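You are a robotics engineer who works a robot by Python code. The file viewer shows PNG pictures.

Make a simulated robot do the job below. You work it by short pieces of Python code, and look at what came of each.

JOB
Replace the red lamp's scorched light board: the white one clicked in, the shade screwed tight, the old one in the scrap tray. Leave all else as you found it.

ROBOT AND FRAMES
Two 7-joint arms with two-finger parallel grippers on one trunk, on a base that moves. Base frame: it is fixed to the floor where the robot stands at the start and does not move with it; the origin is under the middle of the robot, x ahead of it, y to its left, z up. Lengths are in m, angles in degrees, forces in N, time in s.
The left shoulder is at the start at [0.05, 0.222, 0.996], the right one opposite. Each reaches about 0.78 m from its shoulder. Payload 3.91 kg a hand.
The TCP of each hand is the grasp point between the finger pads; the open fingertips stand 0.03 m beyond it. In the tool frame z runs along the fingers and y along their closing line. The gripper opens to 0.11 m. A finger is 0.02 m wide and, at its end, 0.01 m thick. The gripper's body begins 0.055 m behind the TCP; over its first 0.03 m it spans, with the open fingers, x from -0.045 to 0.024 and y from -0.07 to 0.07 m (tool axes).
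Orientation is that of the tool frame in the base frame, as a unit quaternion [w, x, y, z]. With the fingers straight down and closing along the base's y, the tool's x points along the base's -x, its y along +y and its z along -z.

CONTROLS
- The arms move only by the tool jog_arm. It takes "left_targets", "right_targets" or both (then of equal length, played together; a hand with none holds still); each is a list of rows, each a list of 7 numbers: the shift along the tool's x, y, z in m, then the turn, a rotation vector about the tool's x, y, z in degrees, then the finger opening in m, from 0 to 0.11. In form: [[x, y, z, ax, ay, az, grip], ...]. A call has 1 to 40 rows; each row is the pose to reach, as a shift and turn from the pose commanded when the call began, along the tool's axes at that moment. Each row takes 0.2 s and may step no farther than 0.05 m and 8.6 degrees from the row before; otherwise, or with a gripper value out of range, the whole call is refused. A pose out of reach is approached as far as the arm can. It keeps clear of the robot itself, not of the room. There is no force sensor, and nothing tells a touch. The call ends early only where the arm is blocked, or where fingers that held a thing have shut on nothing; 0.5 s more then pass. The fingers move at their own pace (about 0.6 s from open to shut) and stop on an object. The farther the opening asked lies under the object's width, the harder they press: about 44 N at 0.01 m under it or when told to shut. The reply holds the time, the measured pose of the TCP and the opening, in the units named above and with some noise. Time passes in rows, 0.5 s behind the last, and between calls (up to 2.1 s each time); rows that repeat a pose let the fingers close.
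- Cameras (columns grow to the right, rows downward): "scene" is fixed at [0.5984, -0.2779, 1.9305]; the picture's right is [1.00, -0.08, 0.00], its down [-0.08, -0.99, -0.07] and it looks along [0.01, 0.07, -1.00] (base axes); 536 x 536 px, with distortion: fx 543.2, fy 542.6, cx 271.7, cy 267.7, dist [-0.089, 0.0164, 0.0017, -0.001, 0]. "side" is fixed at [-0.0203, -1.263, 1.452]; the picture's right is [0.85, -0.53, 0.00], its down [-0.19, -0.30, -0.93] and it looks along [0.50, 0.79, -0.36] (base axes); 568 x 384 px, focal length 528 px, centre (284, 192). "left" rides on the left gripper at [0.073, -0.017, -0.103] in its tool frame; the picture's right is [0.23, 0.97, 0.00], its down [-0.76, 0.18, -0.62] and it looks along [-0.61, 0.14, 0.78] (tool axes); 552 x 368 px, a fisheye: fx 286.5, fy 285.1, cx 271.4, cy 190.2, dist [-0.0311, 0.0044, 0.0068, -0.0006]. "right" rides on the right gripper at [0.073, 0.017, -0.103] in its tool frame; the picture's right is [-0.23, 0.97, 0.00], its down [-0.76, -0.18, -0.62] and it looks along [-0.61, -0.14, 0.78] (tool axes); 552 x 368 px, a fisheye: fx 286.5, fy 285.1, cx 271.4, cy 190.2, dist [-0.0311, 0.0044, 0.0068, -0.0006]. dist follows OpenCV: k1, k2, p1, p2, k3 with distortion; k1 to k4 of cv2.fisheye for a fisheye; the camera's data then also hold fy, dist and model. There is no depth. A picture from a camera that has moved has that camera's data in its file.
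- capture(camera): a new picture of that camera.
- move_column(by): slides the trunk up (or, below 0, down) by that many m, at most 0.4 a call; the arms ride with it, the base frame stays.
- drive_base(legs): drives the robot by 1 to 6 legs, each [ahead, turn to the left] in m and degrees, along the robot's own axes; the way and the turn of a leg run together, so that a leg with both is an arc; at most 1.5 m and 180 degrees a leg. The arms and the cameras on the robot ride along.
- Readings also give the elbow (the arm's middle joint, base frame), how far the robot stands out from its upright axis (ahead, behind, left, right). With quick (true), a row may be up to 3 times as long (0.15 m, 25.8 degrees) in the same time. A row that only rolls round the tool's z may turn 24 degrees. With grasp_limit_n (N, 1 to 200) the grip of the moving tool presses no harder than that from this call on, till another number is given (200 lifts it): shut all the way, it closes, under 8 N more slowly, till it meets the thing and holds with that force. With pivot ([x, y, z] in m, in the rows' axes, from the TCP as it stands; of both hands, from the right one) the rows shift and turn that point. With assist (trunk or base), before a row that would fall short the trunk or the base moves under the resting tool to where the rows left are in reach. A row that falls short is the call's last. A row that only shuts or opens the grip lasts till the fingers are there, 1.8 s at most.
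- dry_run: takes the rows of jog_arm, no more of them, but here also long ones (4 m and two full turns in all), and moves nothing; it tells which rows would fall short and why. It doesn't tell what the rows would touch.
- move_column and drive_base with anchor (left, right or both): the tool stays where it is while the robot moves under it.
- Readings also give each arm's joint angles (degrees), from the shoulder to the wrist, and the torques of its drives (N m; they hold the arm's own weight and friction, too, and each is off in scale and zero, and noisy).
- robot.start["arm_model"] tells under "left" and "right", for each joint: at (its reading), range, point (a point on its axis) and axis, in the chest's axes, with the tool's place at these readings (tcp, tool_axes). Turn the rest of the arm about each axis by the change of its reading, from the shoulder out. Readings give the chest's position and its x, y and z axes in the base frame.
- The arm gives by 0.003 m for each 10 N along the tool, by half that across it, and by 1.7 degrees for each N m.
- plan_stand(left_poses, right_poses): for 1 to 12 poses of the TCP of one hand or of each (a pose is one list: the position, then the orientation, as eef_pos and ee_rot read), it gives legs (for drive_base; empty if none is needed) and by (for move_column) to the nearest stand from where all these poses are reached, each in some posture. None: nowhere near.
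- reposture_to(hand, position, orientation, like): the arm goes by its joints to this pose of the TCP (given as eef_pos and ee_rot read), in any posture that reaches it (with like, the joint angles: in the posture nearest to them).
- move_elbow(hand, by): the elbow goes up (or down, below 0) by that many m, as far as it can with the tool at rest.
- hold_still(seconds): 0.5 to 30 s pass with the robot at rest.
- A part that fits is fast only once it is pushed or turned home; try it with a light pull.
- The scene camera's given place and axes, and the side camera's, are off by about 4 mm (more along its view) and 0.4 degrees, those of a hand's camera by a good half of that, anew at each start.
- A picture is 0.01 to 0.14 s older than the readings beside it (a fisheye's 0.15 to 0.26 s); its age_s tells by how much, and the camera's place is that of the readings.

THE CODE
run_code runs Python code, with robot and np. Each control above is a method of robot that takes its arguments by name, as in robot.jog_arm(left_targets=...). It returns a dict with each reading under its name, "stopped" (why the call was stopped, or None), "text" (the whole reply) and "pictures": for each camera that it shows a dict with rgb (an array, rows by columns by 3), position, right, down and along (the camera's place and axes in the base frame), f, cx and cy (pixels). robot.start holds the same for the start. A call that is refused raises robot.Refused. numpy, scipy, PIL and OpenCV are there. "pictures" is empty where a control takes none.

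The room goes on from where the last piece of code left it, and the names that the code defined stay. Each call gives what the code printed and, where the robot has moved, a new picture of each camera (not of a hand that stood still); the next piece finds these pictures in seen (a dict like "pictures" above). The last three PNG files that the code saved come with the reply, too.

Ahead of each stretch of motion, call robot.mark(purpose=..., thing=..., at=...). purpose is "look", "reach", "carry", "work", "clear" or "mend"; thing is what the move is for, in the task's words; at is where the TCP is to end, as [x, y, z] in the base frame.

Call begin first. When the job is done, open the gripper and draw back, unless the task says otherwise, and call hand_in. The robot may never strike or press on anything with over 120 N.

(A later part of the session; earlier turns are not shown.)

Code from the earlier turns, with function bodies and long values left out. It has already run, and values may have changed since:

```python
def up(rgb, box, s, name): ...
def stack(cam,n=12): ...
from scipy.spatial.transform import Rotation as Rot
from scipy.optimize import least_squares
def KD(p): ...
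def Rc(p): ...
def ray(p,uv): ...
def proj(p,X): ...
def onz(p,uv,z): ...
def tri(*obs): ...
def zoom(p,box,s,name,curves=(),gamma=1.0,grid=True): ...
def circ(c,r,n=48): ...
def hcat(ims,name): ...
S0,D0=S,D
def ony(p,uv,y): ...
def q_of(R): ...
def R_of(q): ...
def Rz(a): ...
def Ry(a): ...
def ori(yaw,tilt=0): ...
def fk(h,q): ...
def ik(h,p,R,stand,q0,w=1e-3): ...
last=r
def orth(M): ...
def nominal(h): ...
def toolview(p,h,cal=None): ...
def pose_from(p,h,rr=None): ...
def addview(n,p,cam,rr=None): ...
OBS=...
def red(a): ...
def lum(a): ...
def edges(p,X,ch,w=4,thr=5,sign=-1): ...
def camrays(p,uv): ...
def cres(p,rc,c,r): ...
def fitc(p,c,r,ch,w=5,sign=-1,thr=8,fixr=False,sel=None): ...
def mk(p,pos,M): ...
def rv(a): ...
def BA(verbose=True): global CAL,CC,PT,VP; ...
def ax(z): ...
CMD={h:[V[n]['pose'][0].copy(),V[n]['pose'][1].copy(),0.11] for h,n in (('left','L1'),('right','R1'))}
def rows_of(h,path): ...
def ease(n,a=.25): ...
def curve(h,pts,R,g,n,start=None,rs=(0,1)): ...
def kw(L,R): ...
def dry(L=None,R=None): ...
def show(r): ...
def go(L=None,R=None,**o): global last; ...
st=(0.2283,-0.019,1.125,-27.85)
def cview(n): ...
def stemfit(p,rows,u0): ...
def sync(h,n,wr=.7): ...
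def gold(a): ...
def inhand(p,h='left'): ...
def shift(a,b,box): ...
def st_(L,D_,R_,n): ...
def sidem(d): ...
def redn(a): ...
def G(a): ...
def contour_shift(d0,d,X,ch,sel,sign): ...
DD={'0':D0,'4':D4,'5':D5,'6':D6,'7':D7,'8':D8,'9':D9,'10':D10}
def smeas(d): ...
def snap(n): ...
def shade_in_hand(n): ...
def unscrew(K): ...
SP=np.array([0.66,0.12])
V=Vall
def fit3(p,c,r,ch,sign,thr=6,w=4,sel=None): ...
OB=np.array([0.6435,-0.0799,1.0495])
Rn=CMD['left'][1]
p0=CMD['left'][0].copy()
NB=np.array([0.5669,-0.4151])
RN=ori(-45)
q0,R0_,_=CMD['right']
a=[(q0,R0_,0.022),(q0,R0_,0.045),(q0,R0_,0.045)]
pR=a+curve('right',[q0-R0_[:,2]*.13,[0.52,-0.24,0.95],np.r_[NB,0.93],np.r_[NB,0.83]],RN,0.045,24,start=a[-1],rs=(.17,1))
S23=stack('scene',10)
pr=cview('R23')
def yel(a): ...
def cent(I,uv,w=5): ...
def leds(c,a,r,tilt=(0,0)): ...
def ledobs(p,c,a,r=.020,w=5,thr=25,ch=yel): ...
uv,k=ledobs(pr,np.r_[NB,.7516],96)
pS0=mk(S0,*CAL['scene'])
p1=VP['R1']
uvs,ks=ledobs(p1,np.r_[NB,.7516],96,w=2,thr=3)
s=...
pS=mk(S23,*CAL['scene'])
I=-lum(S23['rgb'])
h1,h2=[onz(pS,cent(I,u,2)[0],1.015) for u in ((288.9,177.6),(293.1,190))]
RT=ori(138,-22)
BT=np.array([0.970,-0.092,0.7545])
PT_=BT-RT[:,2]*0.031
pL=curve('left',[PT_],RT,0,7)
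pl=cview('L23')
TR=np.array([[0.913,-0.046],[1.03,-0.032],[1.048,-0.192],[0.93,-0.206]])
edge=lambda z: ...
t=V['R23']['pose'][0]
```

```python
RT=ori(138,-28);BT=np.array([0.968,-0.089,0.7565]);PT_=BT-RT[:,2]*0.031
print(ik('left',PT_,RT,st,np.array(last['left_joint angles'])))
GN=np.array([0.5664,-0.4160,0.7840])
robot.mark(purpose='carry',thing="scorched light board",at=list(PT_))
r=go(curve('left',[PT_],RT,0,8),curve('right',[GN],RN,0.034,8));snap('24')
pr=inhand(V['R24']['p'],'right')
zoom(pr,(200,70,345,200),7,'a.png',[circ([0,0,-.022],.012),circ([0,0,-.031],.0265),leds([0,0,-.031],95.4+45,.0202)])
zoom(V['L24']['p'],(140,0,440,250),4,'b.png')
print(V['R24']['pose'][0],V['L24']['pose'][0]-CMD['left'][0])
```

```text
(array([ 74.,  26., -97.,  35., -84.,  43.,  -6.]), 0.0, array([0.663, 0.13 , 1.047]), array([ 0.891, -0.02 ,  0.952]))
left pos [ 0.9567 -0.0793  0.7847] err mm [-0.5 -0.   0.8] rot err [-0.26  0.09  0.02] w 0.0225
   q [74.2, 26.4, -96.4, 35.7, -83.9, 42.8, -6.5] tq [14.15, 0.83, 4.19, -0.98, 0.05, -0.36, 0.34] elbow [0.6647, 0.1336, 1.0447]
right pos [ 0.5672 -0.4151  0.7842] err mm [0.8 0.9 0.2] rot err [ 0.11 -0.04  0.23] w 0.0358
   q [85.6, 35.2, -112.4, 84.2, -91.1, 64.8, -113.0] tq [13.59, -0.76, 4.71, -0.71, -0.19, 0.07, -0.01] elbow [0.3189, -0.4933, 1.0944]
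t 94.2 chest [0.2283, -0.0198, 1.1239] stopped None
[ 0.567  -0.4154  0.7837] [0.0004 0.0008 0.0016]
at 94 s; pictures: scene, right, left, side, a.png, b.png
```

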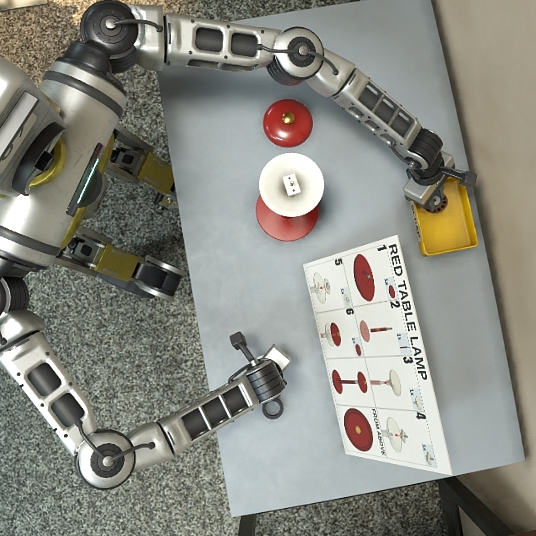

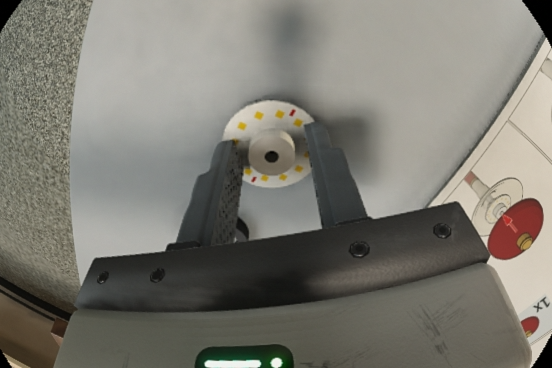

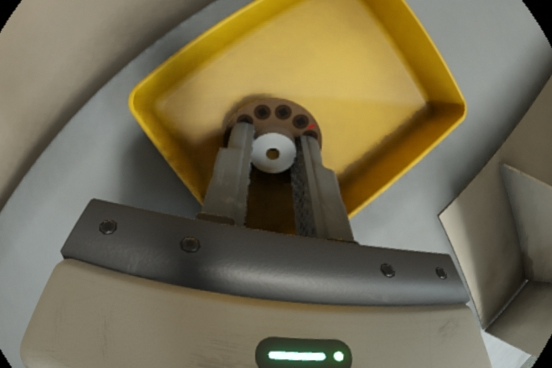

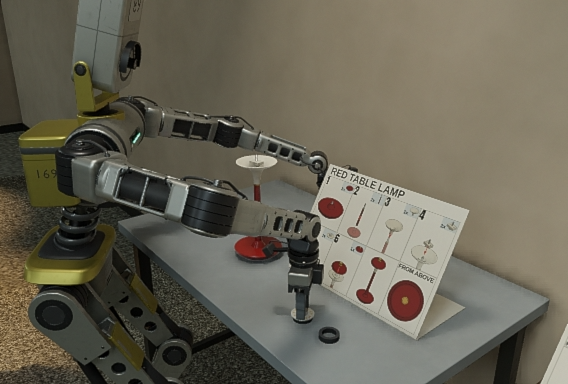

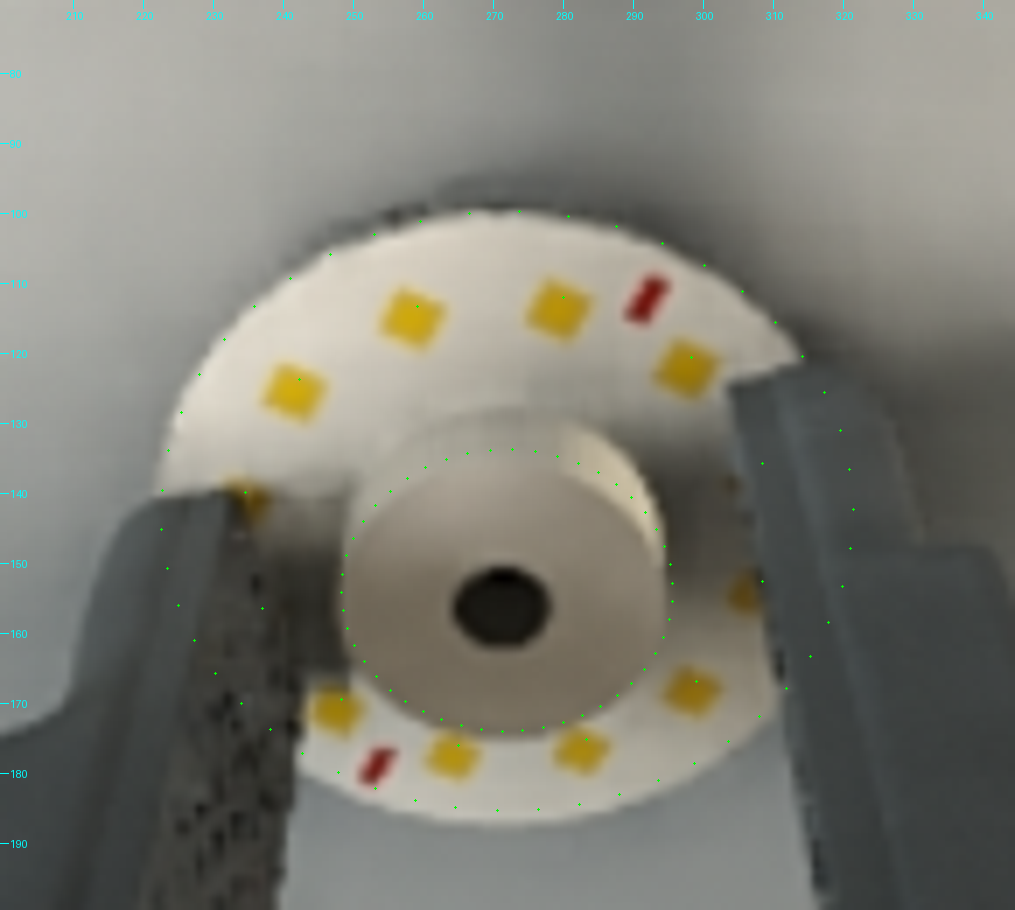

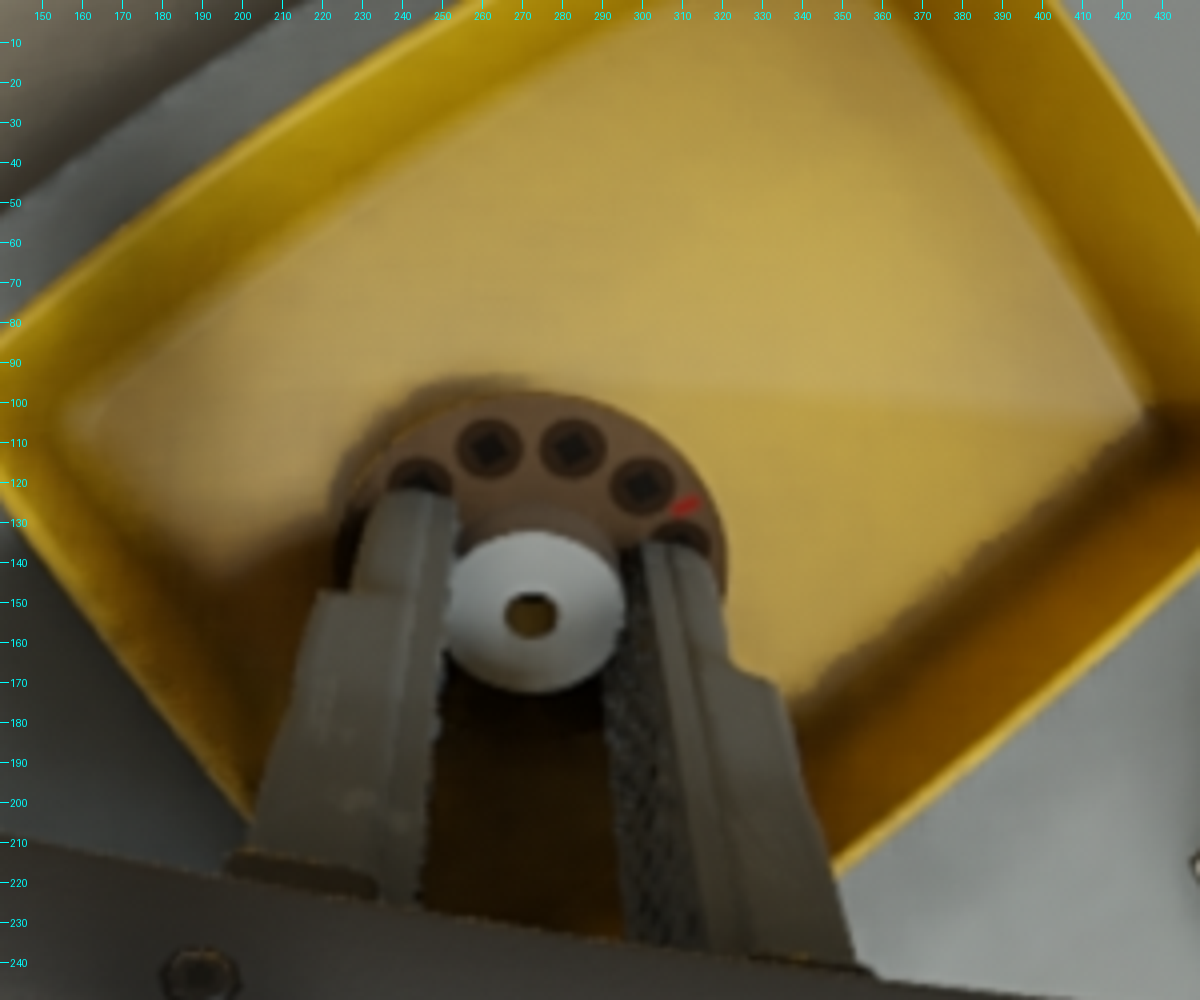

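```python
robot.mark(purpose='reach',thing="white light board",at=list(GN))
G2=GN+[0.0001,-0.0004,0]
aL=[(PT_,RT,g) for g in (0.022,0.027,0.04)];aR=[(G2,RN,g) for g in (0.027,0.021,0.0)]
r=go(aL,aR)
AX=np.array([0.6422,-0.0801])
robot.mark(purpose='carry',thing="white light board",at=list(ax(1.05)))
RI=ori(-36.8)
pL=curve('left',[PT_+[-.02,.02,.13],[0.86,0.08,0.93],np.r_[SP,0.92],np.r_[SP,0.85]],ori(150),0.044,26)
pR=curve('right',[G2+[0,0,.12],G2+[0,0,.27],[0.60,-0.24,1.2],ax(1.2),ax(1.135)],RI,0,26,rs=(.15,1))
print(np.array([x[0] for x in pR])[[1,2,3,4,12,14,16,18,20]])
r=go(pL,pR);snap('25')
pr=cview('R25')
zoom(pr,(190,15,355,195),6,'a.png',[circ(ax(1.0145),.055),[ax(1.034),h1,h2]])
```

```text
left pos [ 0.9564 -0.079   0.7849] err mm [-0.8  0.3  1. ] rot err [-0.26  0.09  0.02] w 0.0407
   q [74.3, 26.6, -96.5, 36.0, -84.0, 42.7, -6.2] tq [13.92, 1.0, 4.71, -0.51, 0.11, -0.42, 0.3] elbow [0.6637, 0.1346, 1.0482]
right pos [ 0.5667 -0.4172  0.7825] err mm [ 0.2 -0.8 -1.5] rot err [0.04 0.11 0.23] w 0.0226
   q [85.6, 35.2, -112.4, 84.1, -91.1, 64.8, -113.1] tq [13.08, -0.62, 4.7, -0.72, -0.2, -0.03, -0.02] elbow [0.3189, -0.4933, 1.0944]
t 95.7 chest [0.2283, -0.0198, 1.1238] stopped None
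[[ 0.5665 -0.4164  0.7935]
 [ 0.5665 -0.4163  0.8057]
 [ 0.5666 -0.416   0.823 ]
 [ 0.5668 -0.4149  0.8457]
 [ 0.5912 -0.2982  1.0931]
 [ 0.6039 -0.2406  1.1352]
 [ 0.6175 -0.1814  1.1612]
 [ 0.63   -0.1288  1.1691]
 [ 0.6386 -0.0943  1.1601]]
left pos [0.6592 0.12   0.8504] err mm [-0.8  0.   0.4] rot err [-0.19  0.17  0.09] w 0.0433
   q [91.4, 81.5, -110.4, 126.9, -101.4, 74.6, 44.8] tq [5.27, -0.71, 6.44, 1.08, 0.13, 0.0, 0.27] elbow [0.5659, 0.3815, 1.1187]
right pos [ 0.6447 -0.079   1.1352] err mm [2.5 1.1 0.2] rot err [-0.11  0.04 -0.18] w 0.0226
   q [120.4, -16.1, -90.5, 53.4, -60.9, 100.0, -98.9] tq [12.12, 4.4, 3.96, -2.94, -0.15, 0.01, -0.01] elbow [0.4293, -0.2599, 1.2641]
t 101.5 chest [0.2279, -0.0202, 1.1241] stopped None
at 102 s; pictures: scene, right, left, side, a.png
```

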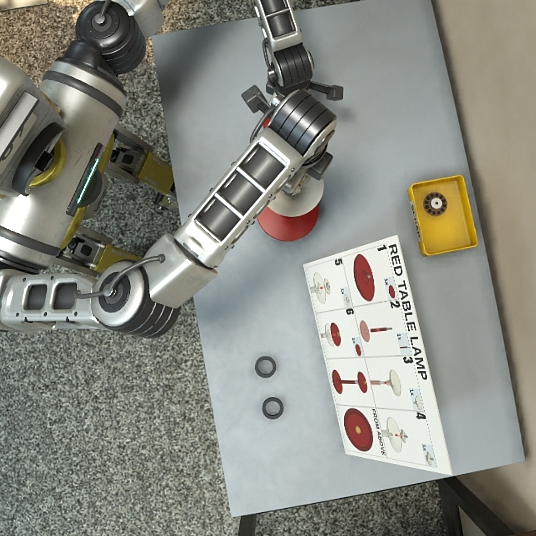

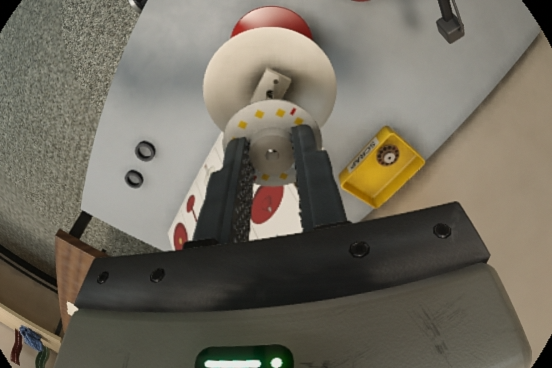

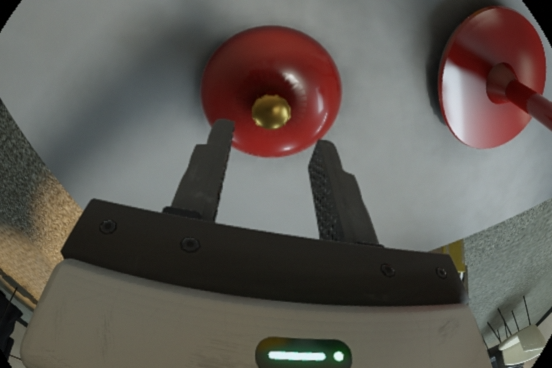

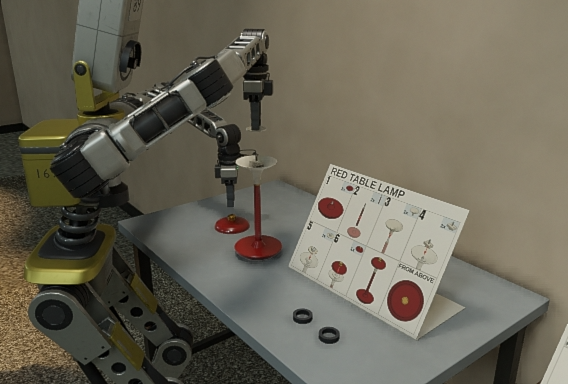

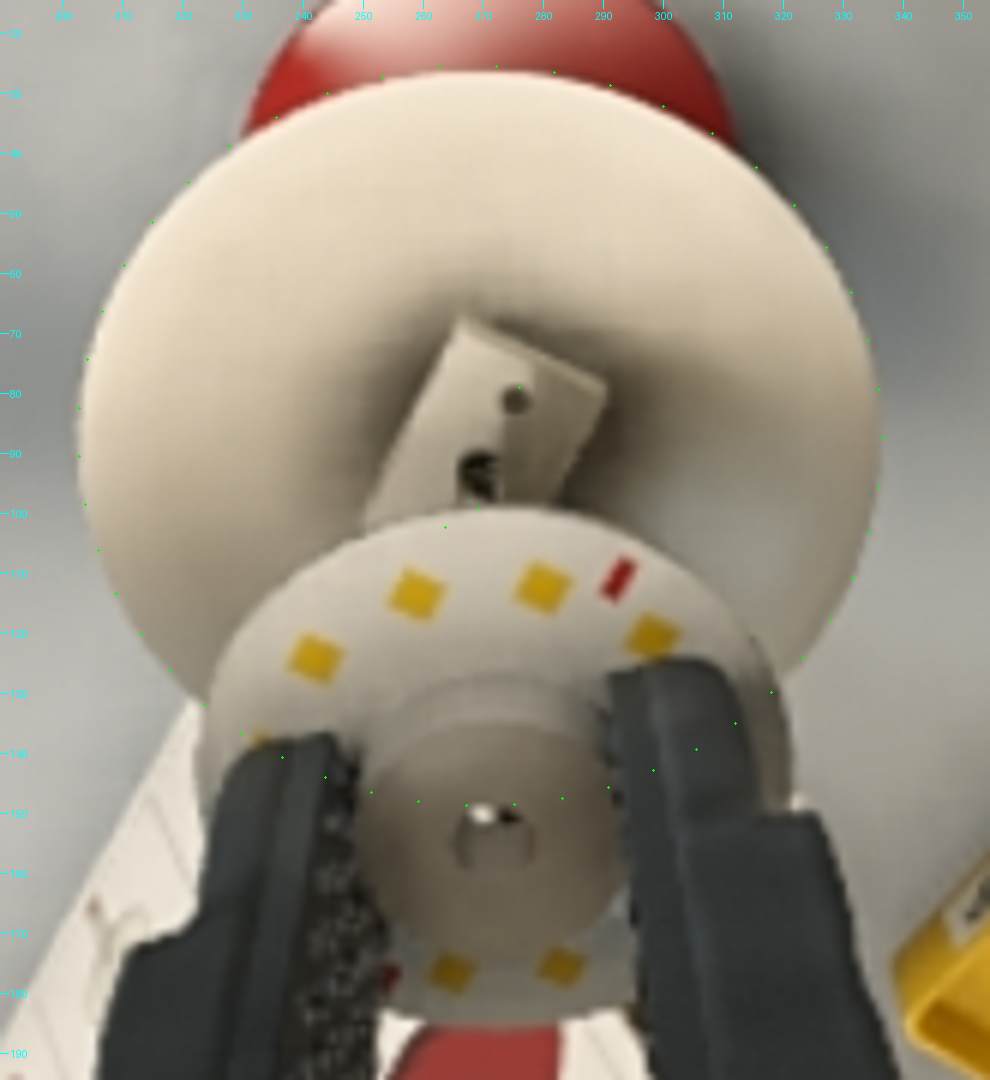

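```python
def board_in_hand(n,idx=(0,1,2,6,7),free=False):
    p=inhand(V['R'+n]['p'],'right');uv,k=ledobs(p,[0,0,-.031],140.4,.0202,w=6,thr=15);k=np.isin(np.arange(12),idx)
    s=least_squares(lambda x:(proj(p,leds(x[:3],x[3],.0202,x[4:] if free else (0,0)))-uv)[k].ravel(),[0,0,-.031,140.4]+([0,0] if free else []),x_scale=[.001,.001,.001,1]+([.01,.01] if free else []))
    print('board',n,s.x*np.r_[1e3,1e3,1e3,1,[57.3,57.3] if free else []],s.fun.std());return s.x
board_in_hand('24');board_in_hand('24',free=True);bh=board_in_hand('25');board_in_hand('25',free=True)
def outside(e): return (np.hypot(e[:,0]-272,(e[:,1]-142)*1.14)>54)&~((e[:,1]>140)&(np.abs(e[:,0]-272)<72))
for z in (1.0135,1.0145,1.0155):print(fitc(pr,ax(z),.055,lum,w=3,sel=outside)[:2])
print(V['R25']['pose'][0],np.degrees(Rot.from_matrix(V['R25']['pose'][1]@RI.T).as_rotvec()))
A_,B_,C_,H_=[onz(pr,u,1.0165) for u in ((266.6,69.2),(289.8,80.3),(250.5,98.5),(275.4,81.1))]
ang=lambda v:np.degrees(np.arctan2(v[1],v[0]))
print(A_,B_,H_,ang(B_-A_)+90,ang(A_-C_))
def rect(c,a,l=.018,w=.011):
    P_=np.array([[l,w,0],[l,-w,0],[-l,-w,0],[-l,w,0]]);return np.vstack([np.linspace(P_[i],P_[(i+1)%4],8) for i in range(4)]+[[[.011,0,0],[-.011,0,0],[0,0,0]]])@Rz(a).T+c
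c=fitc(pr,ax(1.0145),.055,lum,w=3,sel=outside)[0]
zoom(pr,(240,55,305,110),16,'a.png',[rect(np.r_[c[:2],1.0165],103.6)])
t=V['R25']['pose'][0]
zoom(mk(DD['25'],*CAL['side']),(230,115,282,175),16,'b.png',[circ(c,.055),[np.r_[c[:2],1.034]],circ(t+[0,0,-.031],.0265)])
```

```text
board 24 [  0.7253  -0.5394 -30.5787 140.3098] 0.05801051901512542
board 24 [  0.4684  -0.4649 -30.0888 140.2627  -0.0424   0.4774] 0.03036501926016437
board 25 [  0.1086  -0.0748 -30.5688 140.3314] 0.06161083933904611
board 25 [ -0.1306  -0.0061 -30.1234 140.2655  -0.4192   0.487 ] 0.01540221479925888
(array([ 0.6427, -0.081 ,  1.0135]), np.float64(0.05517961940387549))
(array([ 0.6425, -0.0807,  1.0145]), np.float64(0.05493366256713104))
(array([ 0.6422, -0.0804,  1.0155]), np.float64(0.0546876967209917))
[ 0.6446 -0.0794  1.1356] [-0.1489  0.1156 -0.1569]
[ 0.6281 -0.0666  1.0165] [ 0.648  -0.062   1.0165] [ 0.6398 -0.0699  1.0165] 102.96335462111246 101.9790520037111
at 102 s; pictures: a.png, b.png
```

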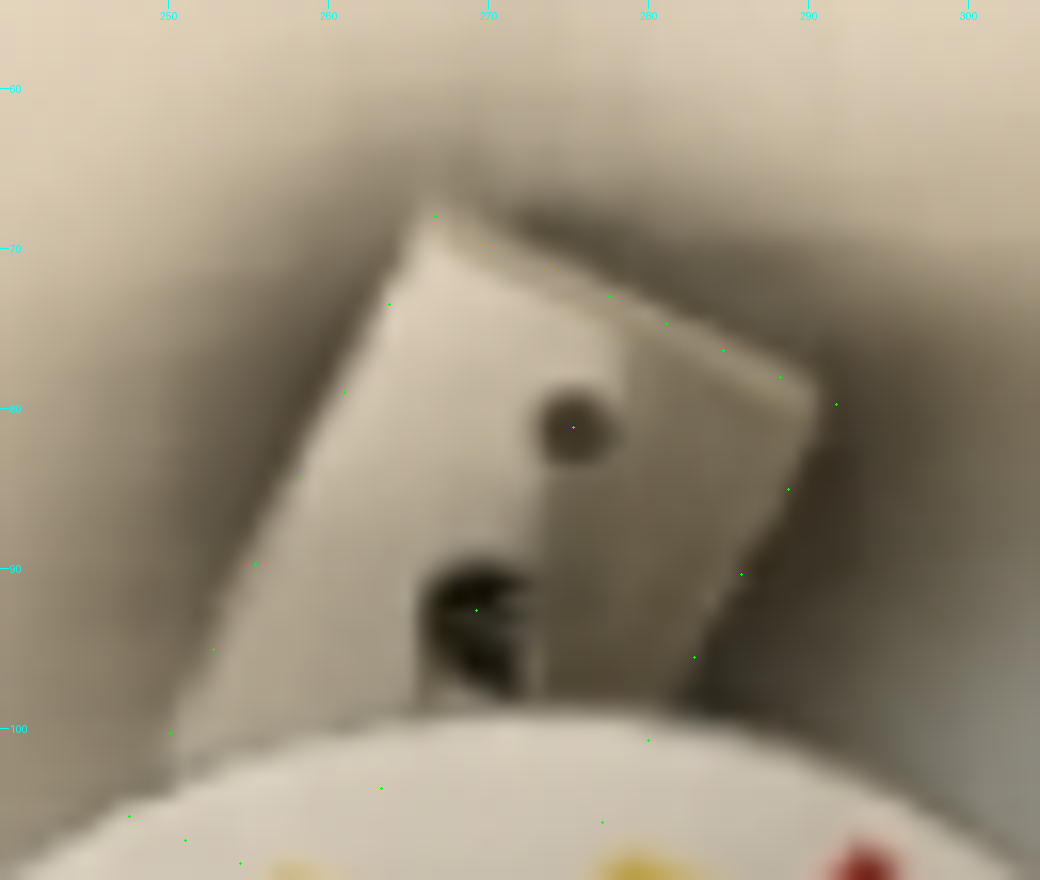

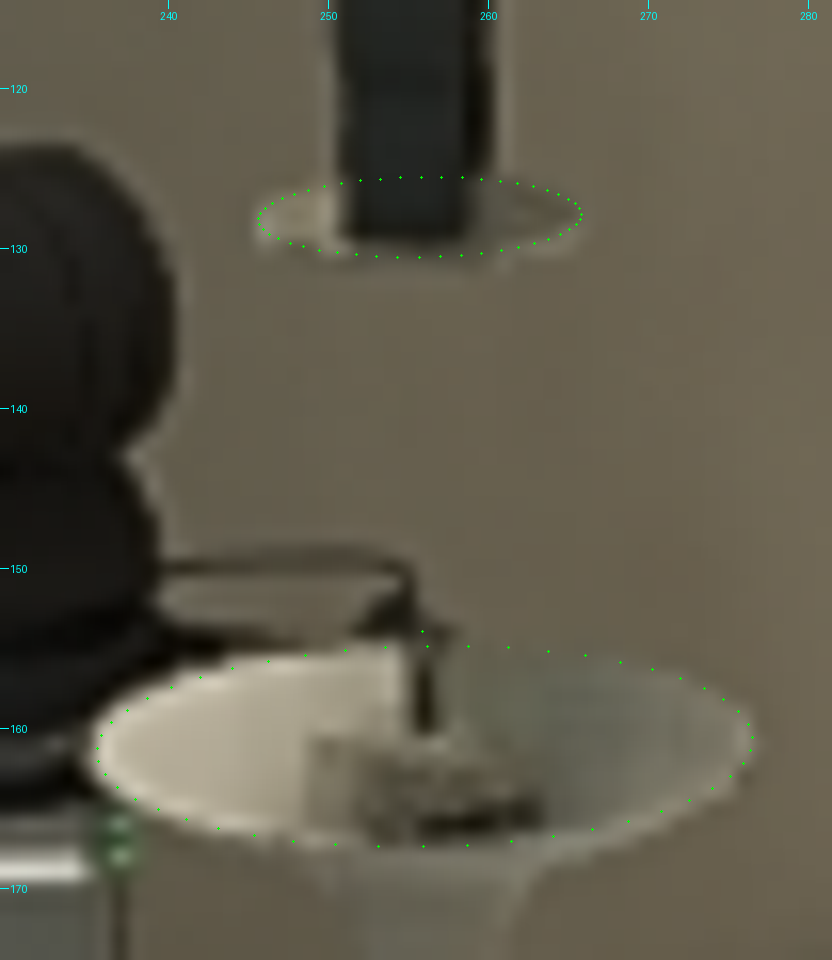

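```python
sync('right','R25',.5)
AX=np.array([0.6425,-0.0807])
robot.mark(purpose='carry',thing="white light board",at=list(ax(1.049)))
r=go(None,curve('right',[ax(1.10),ax(1.072)],RI,0,8));snap('26')
def dish_in_hand(n,z,r=.0549):
    p=inhand(V['R'+n]['p'],'right');c,r_,e=fitc(p,[0,0,z],.055,lum,w=5,sel=outside);rc=camrays(p,e)
    s=least_squares(lambda x:cres(p,rc,x,r),c,loss='cauchy',f_scale=.4,x_scale=.001)
    print('dish',n,c*1e3,round(r_*1e3,2),len(e),'| fixed r',s.x*1e3,'pose',V['R'+n]['pose'][0]);return s.x
t=V['R26']['pose'][0];x=dish_in_hand('26',1.0145-t[2]);board_in_hand('26')
hcat([zoom(mk(DD['26'],*CAL['side']),(230,130,282,180),18,None,[[np.r_[AX,1.034]],circ(t+[0,0,-.031],.0265)]),zoom(inhand(V['R26']['p'],'right'),(180,25,365,205),5,None,[circ(x,.0549)])],'b.png')
```

```text
left pos [0.6586 0.1204 0.8493] err mm [-1.4  0.4 -0.7] rot err [-0.19  0.17  0.09] w 0.0433
   q [91.2, 81.6, -110.5, 126.8, -101.6, 74.4, 44.7] tq [5.53, -0.15, 6.25, 1.04, 0.11, 0.01, 0.34] elbow [0.567, 0.3824, 1.1203]
right pos [ 0.6399 -0.0821  1.0708] err mm [-2.6 -1.4 -1.2] rot err [0.07 0.22 0.08] w 0.0226
   q [115.1, -12.7, -95.1, 64.5, -63.2, 91.2, -94.8] tq [12.41, 3.43, 4.86, -2.98, -0.15, 0.01, -0.06] elbow [0.4365, -0.2866, 1.2465]
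t 103.4 chest [0.2278, -0.0196, 1.1257] stopped None
dish 26 [  0.0526   0.8796 -56.866 ] 54.69 33 | fixed r [  0.3303   0.8182 -57.4682] pose [ 0.6404 -0.0822  1.0714]
board 26 [  0.1266  -0.0822 -30.5969 140.3371] 0.06218018866839207
at 103 s; pictures: scene, right, side, b.png
```

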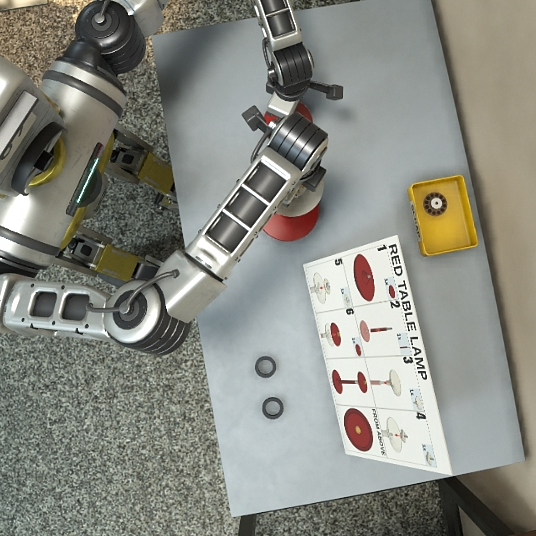

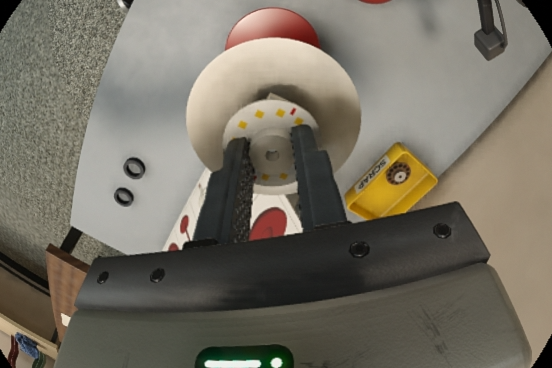

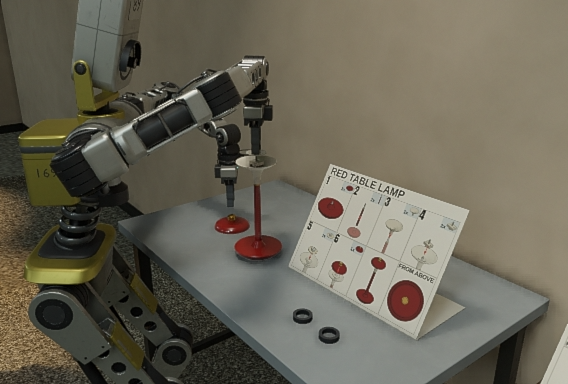

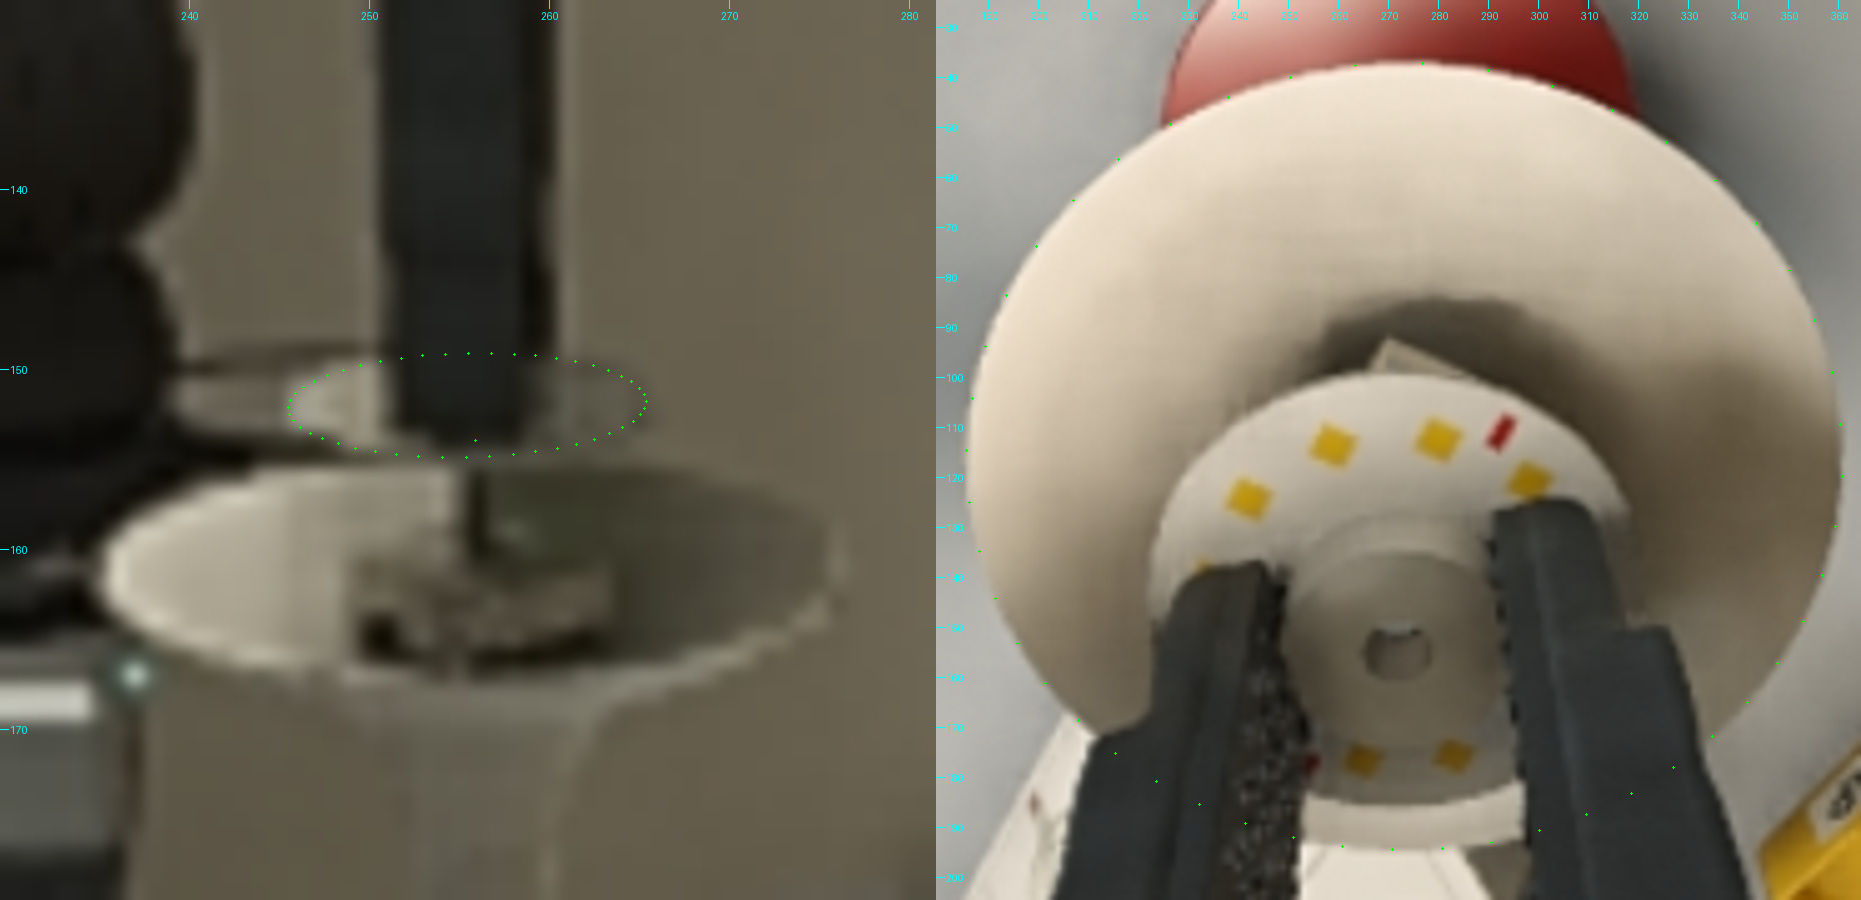

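```python
Hh=Rz(-36.8)
P_=CMD['right'][0]+Hh@np.array([0.0002,0.0011,0])
r=go(None,[(P_+[0,0,-d],RI,0) for d in (.0005,.002,.0045,.0075,.0105,.0128,.0135)]);snap('27')
t=V['R27']['pose'][0];x=dish_in_hand('27',1.0145-t[2]);board_in_hand('27');board_in_hand('27',free=True)
hcat([zoom(mk(DD['27'],*CAL['side']),(230,130,282,180),18,None,[[np.r_[AX,1.034]],circ(t+[0,0,-.031],.0265)]),zoom(inhand(V['R27']['p'],'right'),(175,30,370,210),5,None,[circ(x,.0549)])],'b.png')
```

```text
left pos [0.6586 0.1204 0.8493] err mm [-1.4  0.4 -0.7] rot err [-0.19  0.17  0.09] w 0.0433
   q [91.2, 81.6, -110.5, 126.8, -101.6, 74.4, 44.7] tq [5.34, -0.27, 6.32, 0.84, 0.11, 0.01, 0.28] elbow [0.567, 0.3824, 1.1203]
right pos [ 0.6426 -0.0803  1.0581] err mm [-0.7 -0.4 -0.4] rot err [0.18 0.18 0.18] w 0.0226
   q [113.9, -12.8, -95.9, 65.3, -64.0, 89.8, -94.3] tq [12.31, 3.48, 4.88, -2.53, -0.19, 0.01, -0.01] elbow [0.44, -0.2845, 1.2401]
t 105.1 chest [0.2278, -0.0195, 1.1257] stopped None
dish 27 [ -0.0255  -0.7086 -43.3366] 54.78 31 | fixed r [  0.1385  -0.7484 -43.6624] pose [ 0.6425 -0.0813  1.0578]
board 27 [  0.1349  -0.0776 -30.6096 140.3521] 0.06342356737518068
board 27 [ -0.0928  -0.0122 -30.1892 140.2843  -0.4842   0.471 ] 0.017942535898310685
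at 105 s; pictures: scene, right, side, b.png
```

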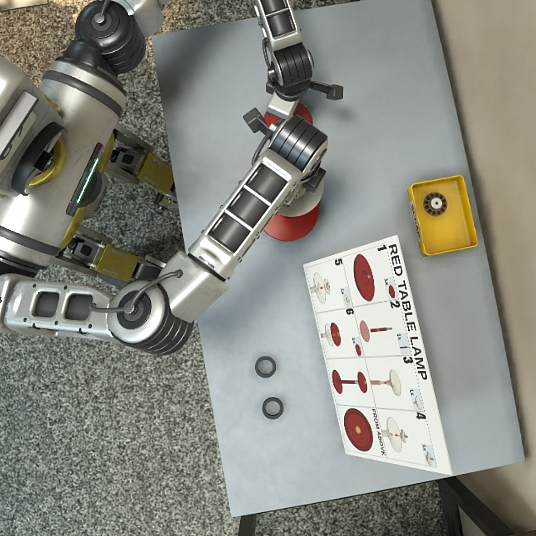

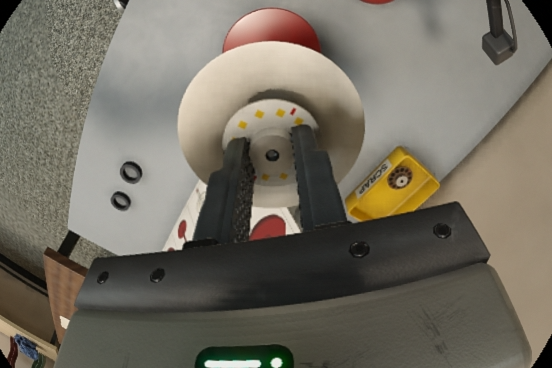

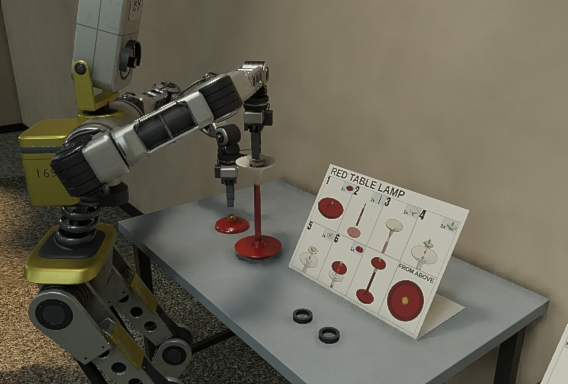

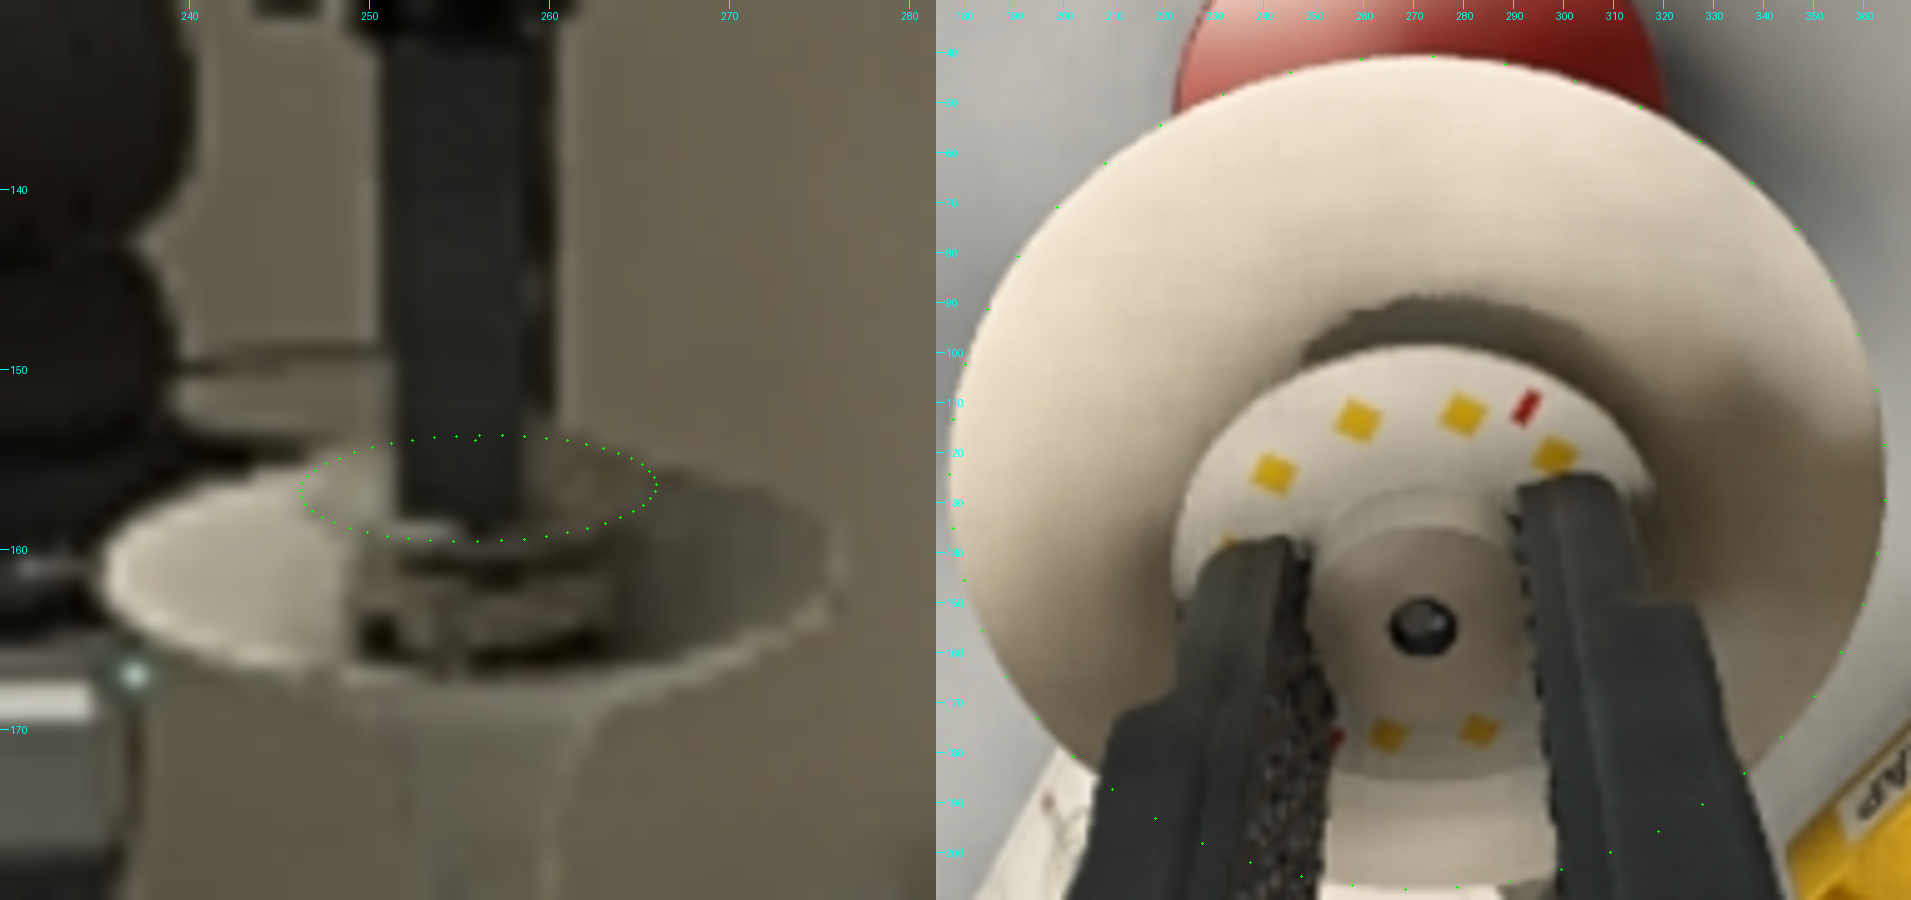

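```python
p=inhand(V['L20']['p'])
c,r_,e=fitc(p,[0,0,-.0355],.055,lum,w=5,sel=outside);rc=camrays(p,e)
xd=least_squares(lambda x:cres(p,rc,x,.0549),c,loss='cauchy',f_scale=.4,x_scale=.001).x
nof=lambda e:(e[:,1]<118)|((e[:,1]>178)&(np.abs(e[:,0]-272)<17))|((e[:,1]<136)&(np.abs(e[:,0]-272)>44))
def disc_fit(p,sign):
    c,r_,e=fitc(p,[0,0,-.031],.0267,(lambda a:np.asarray(a,float)[...,2]),w=3,sign=sign,thr=4,sel=nof);return c,r_,len(e)
print('old: dish',xd*1e3,'disc',disc_fit(p,1),'new disc',disc_fit(inhand(V['R27']['p'],'right'),0))
robot.mark(purpose='work',thing="white light board",at=list(ax(1.049)))
P_=CMD['right'][0]+Hh@np.array([0.0,-0.0005,0])
r=go(None,[(P_+[0,0,-d],RI,0) for d in (.001,.003,.005,.007,.009,.011,.0125,.0135)]);snap('28')
t=V['R28']['pose'][0];x=dish_in_hand('28',1.0145-t[2]);board_in_hand('28');board_in_hand('28',free=True)
hcat([zoom(V['L20']['p'],(235,115,310,190),10,None,gamma=.7),zoom(V['R28']['p'],(235,117,310,192),10,None,gamma=.8)],'a.png')
hcat([zoom(mk(DD['28'],*CAL['side']),(230,130,282,180),18,None,[circ(ax(1.018),.0265)]),zoom(inhand(V['R28']['p'],'right'),(170,30,375,220),5,None,[circ(x,.0549)])],'b.png')
```

```text
old: dish [  0.1873   0.1799 -33.8303] disc (array([ 0.0005,  0.0001, -0.031 ]), np.float64(0.02668506009282983), 34) new disc (array([ 0.   ,  0.   , -0.031]), np.float64(0.026996434927752857), 33)
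left pos [0.6582 0.1205 0.8494] err mm [-1.8  0.5 -0.6] rot err [-0.22  0.06  0.09] w 0.0433
   q [91.2, 81.6, -110.5, 126.8, -101.6, 74.4, 44.7] tq [5.19, -0.85, 6.41, 0.51, 0.18, 0.08, 0.24] elbow [0.567, 0.3824, 1.1203]
right pos [ 0.6427 -0.08    1.049 ] err mm [-0.3  0.3  4. ] rot err [ 0.11 -0.04  0.08] w 0.0226
   q [113.0, -12.6, -96.5, 66.2, -64.8, 88.8, -93.7] tq [8.85, 0.98, 2.17, -1.52, -0.06, -0.06, -0.04] elbow [0.4421, -0.2894, 1.2372]
t 107.2 chest [0.2268, -0.0193, 1.1265] stopped None
dish 28 [  0.1474  -0.0741 -34.4873] 55.03 31 | fixed r [ -0.0272  -0.0333 -34.1624] pose [ 0.6425 -0.081   1.049 ]
board 28 [  0.1268  -0.0742 -30.594  140.3687] 0.06274295891524001
board 28 [ -0.1049  -0.0078 -30.1643 140.3024  -0.446    0.475 ] 0.019536987515331075
at 107 s; pictures: scene, right, side, a.png, b.png
```

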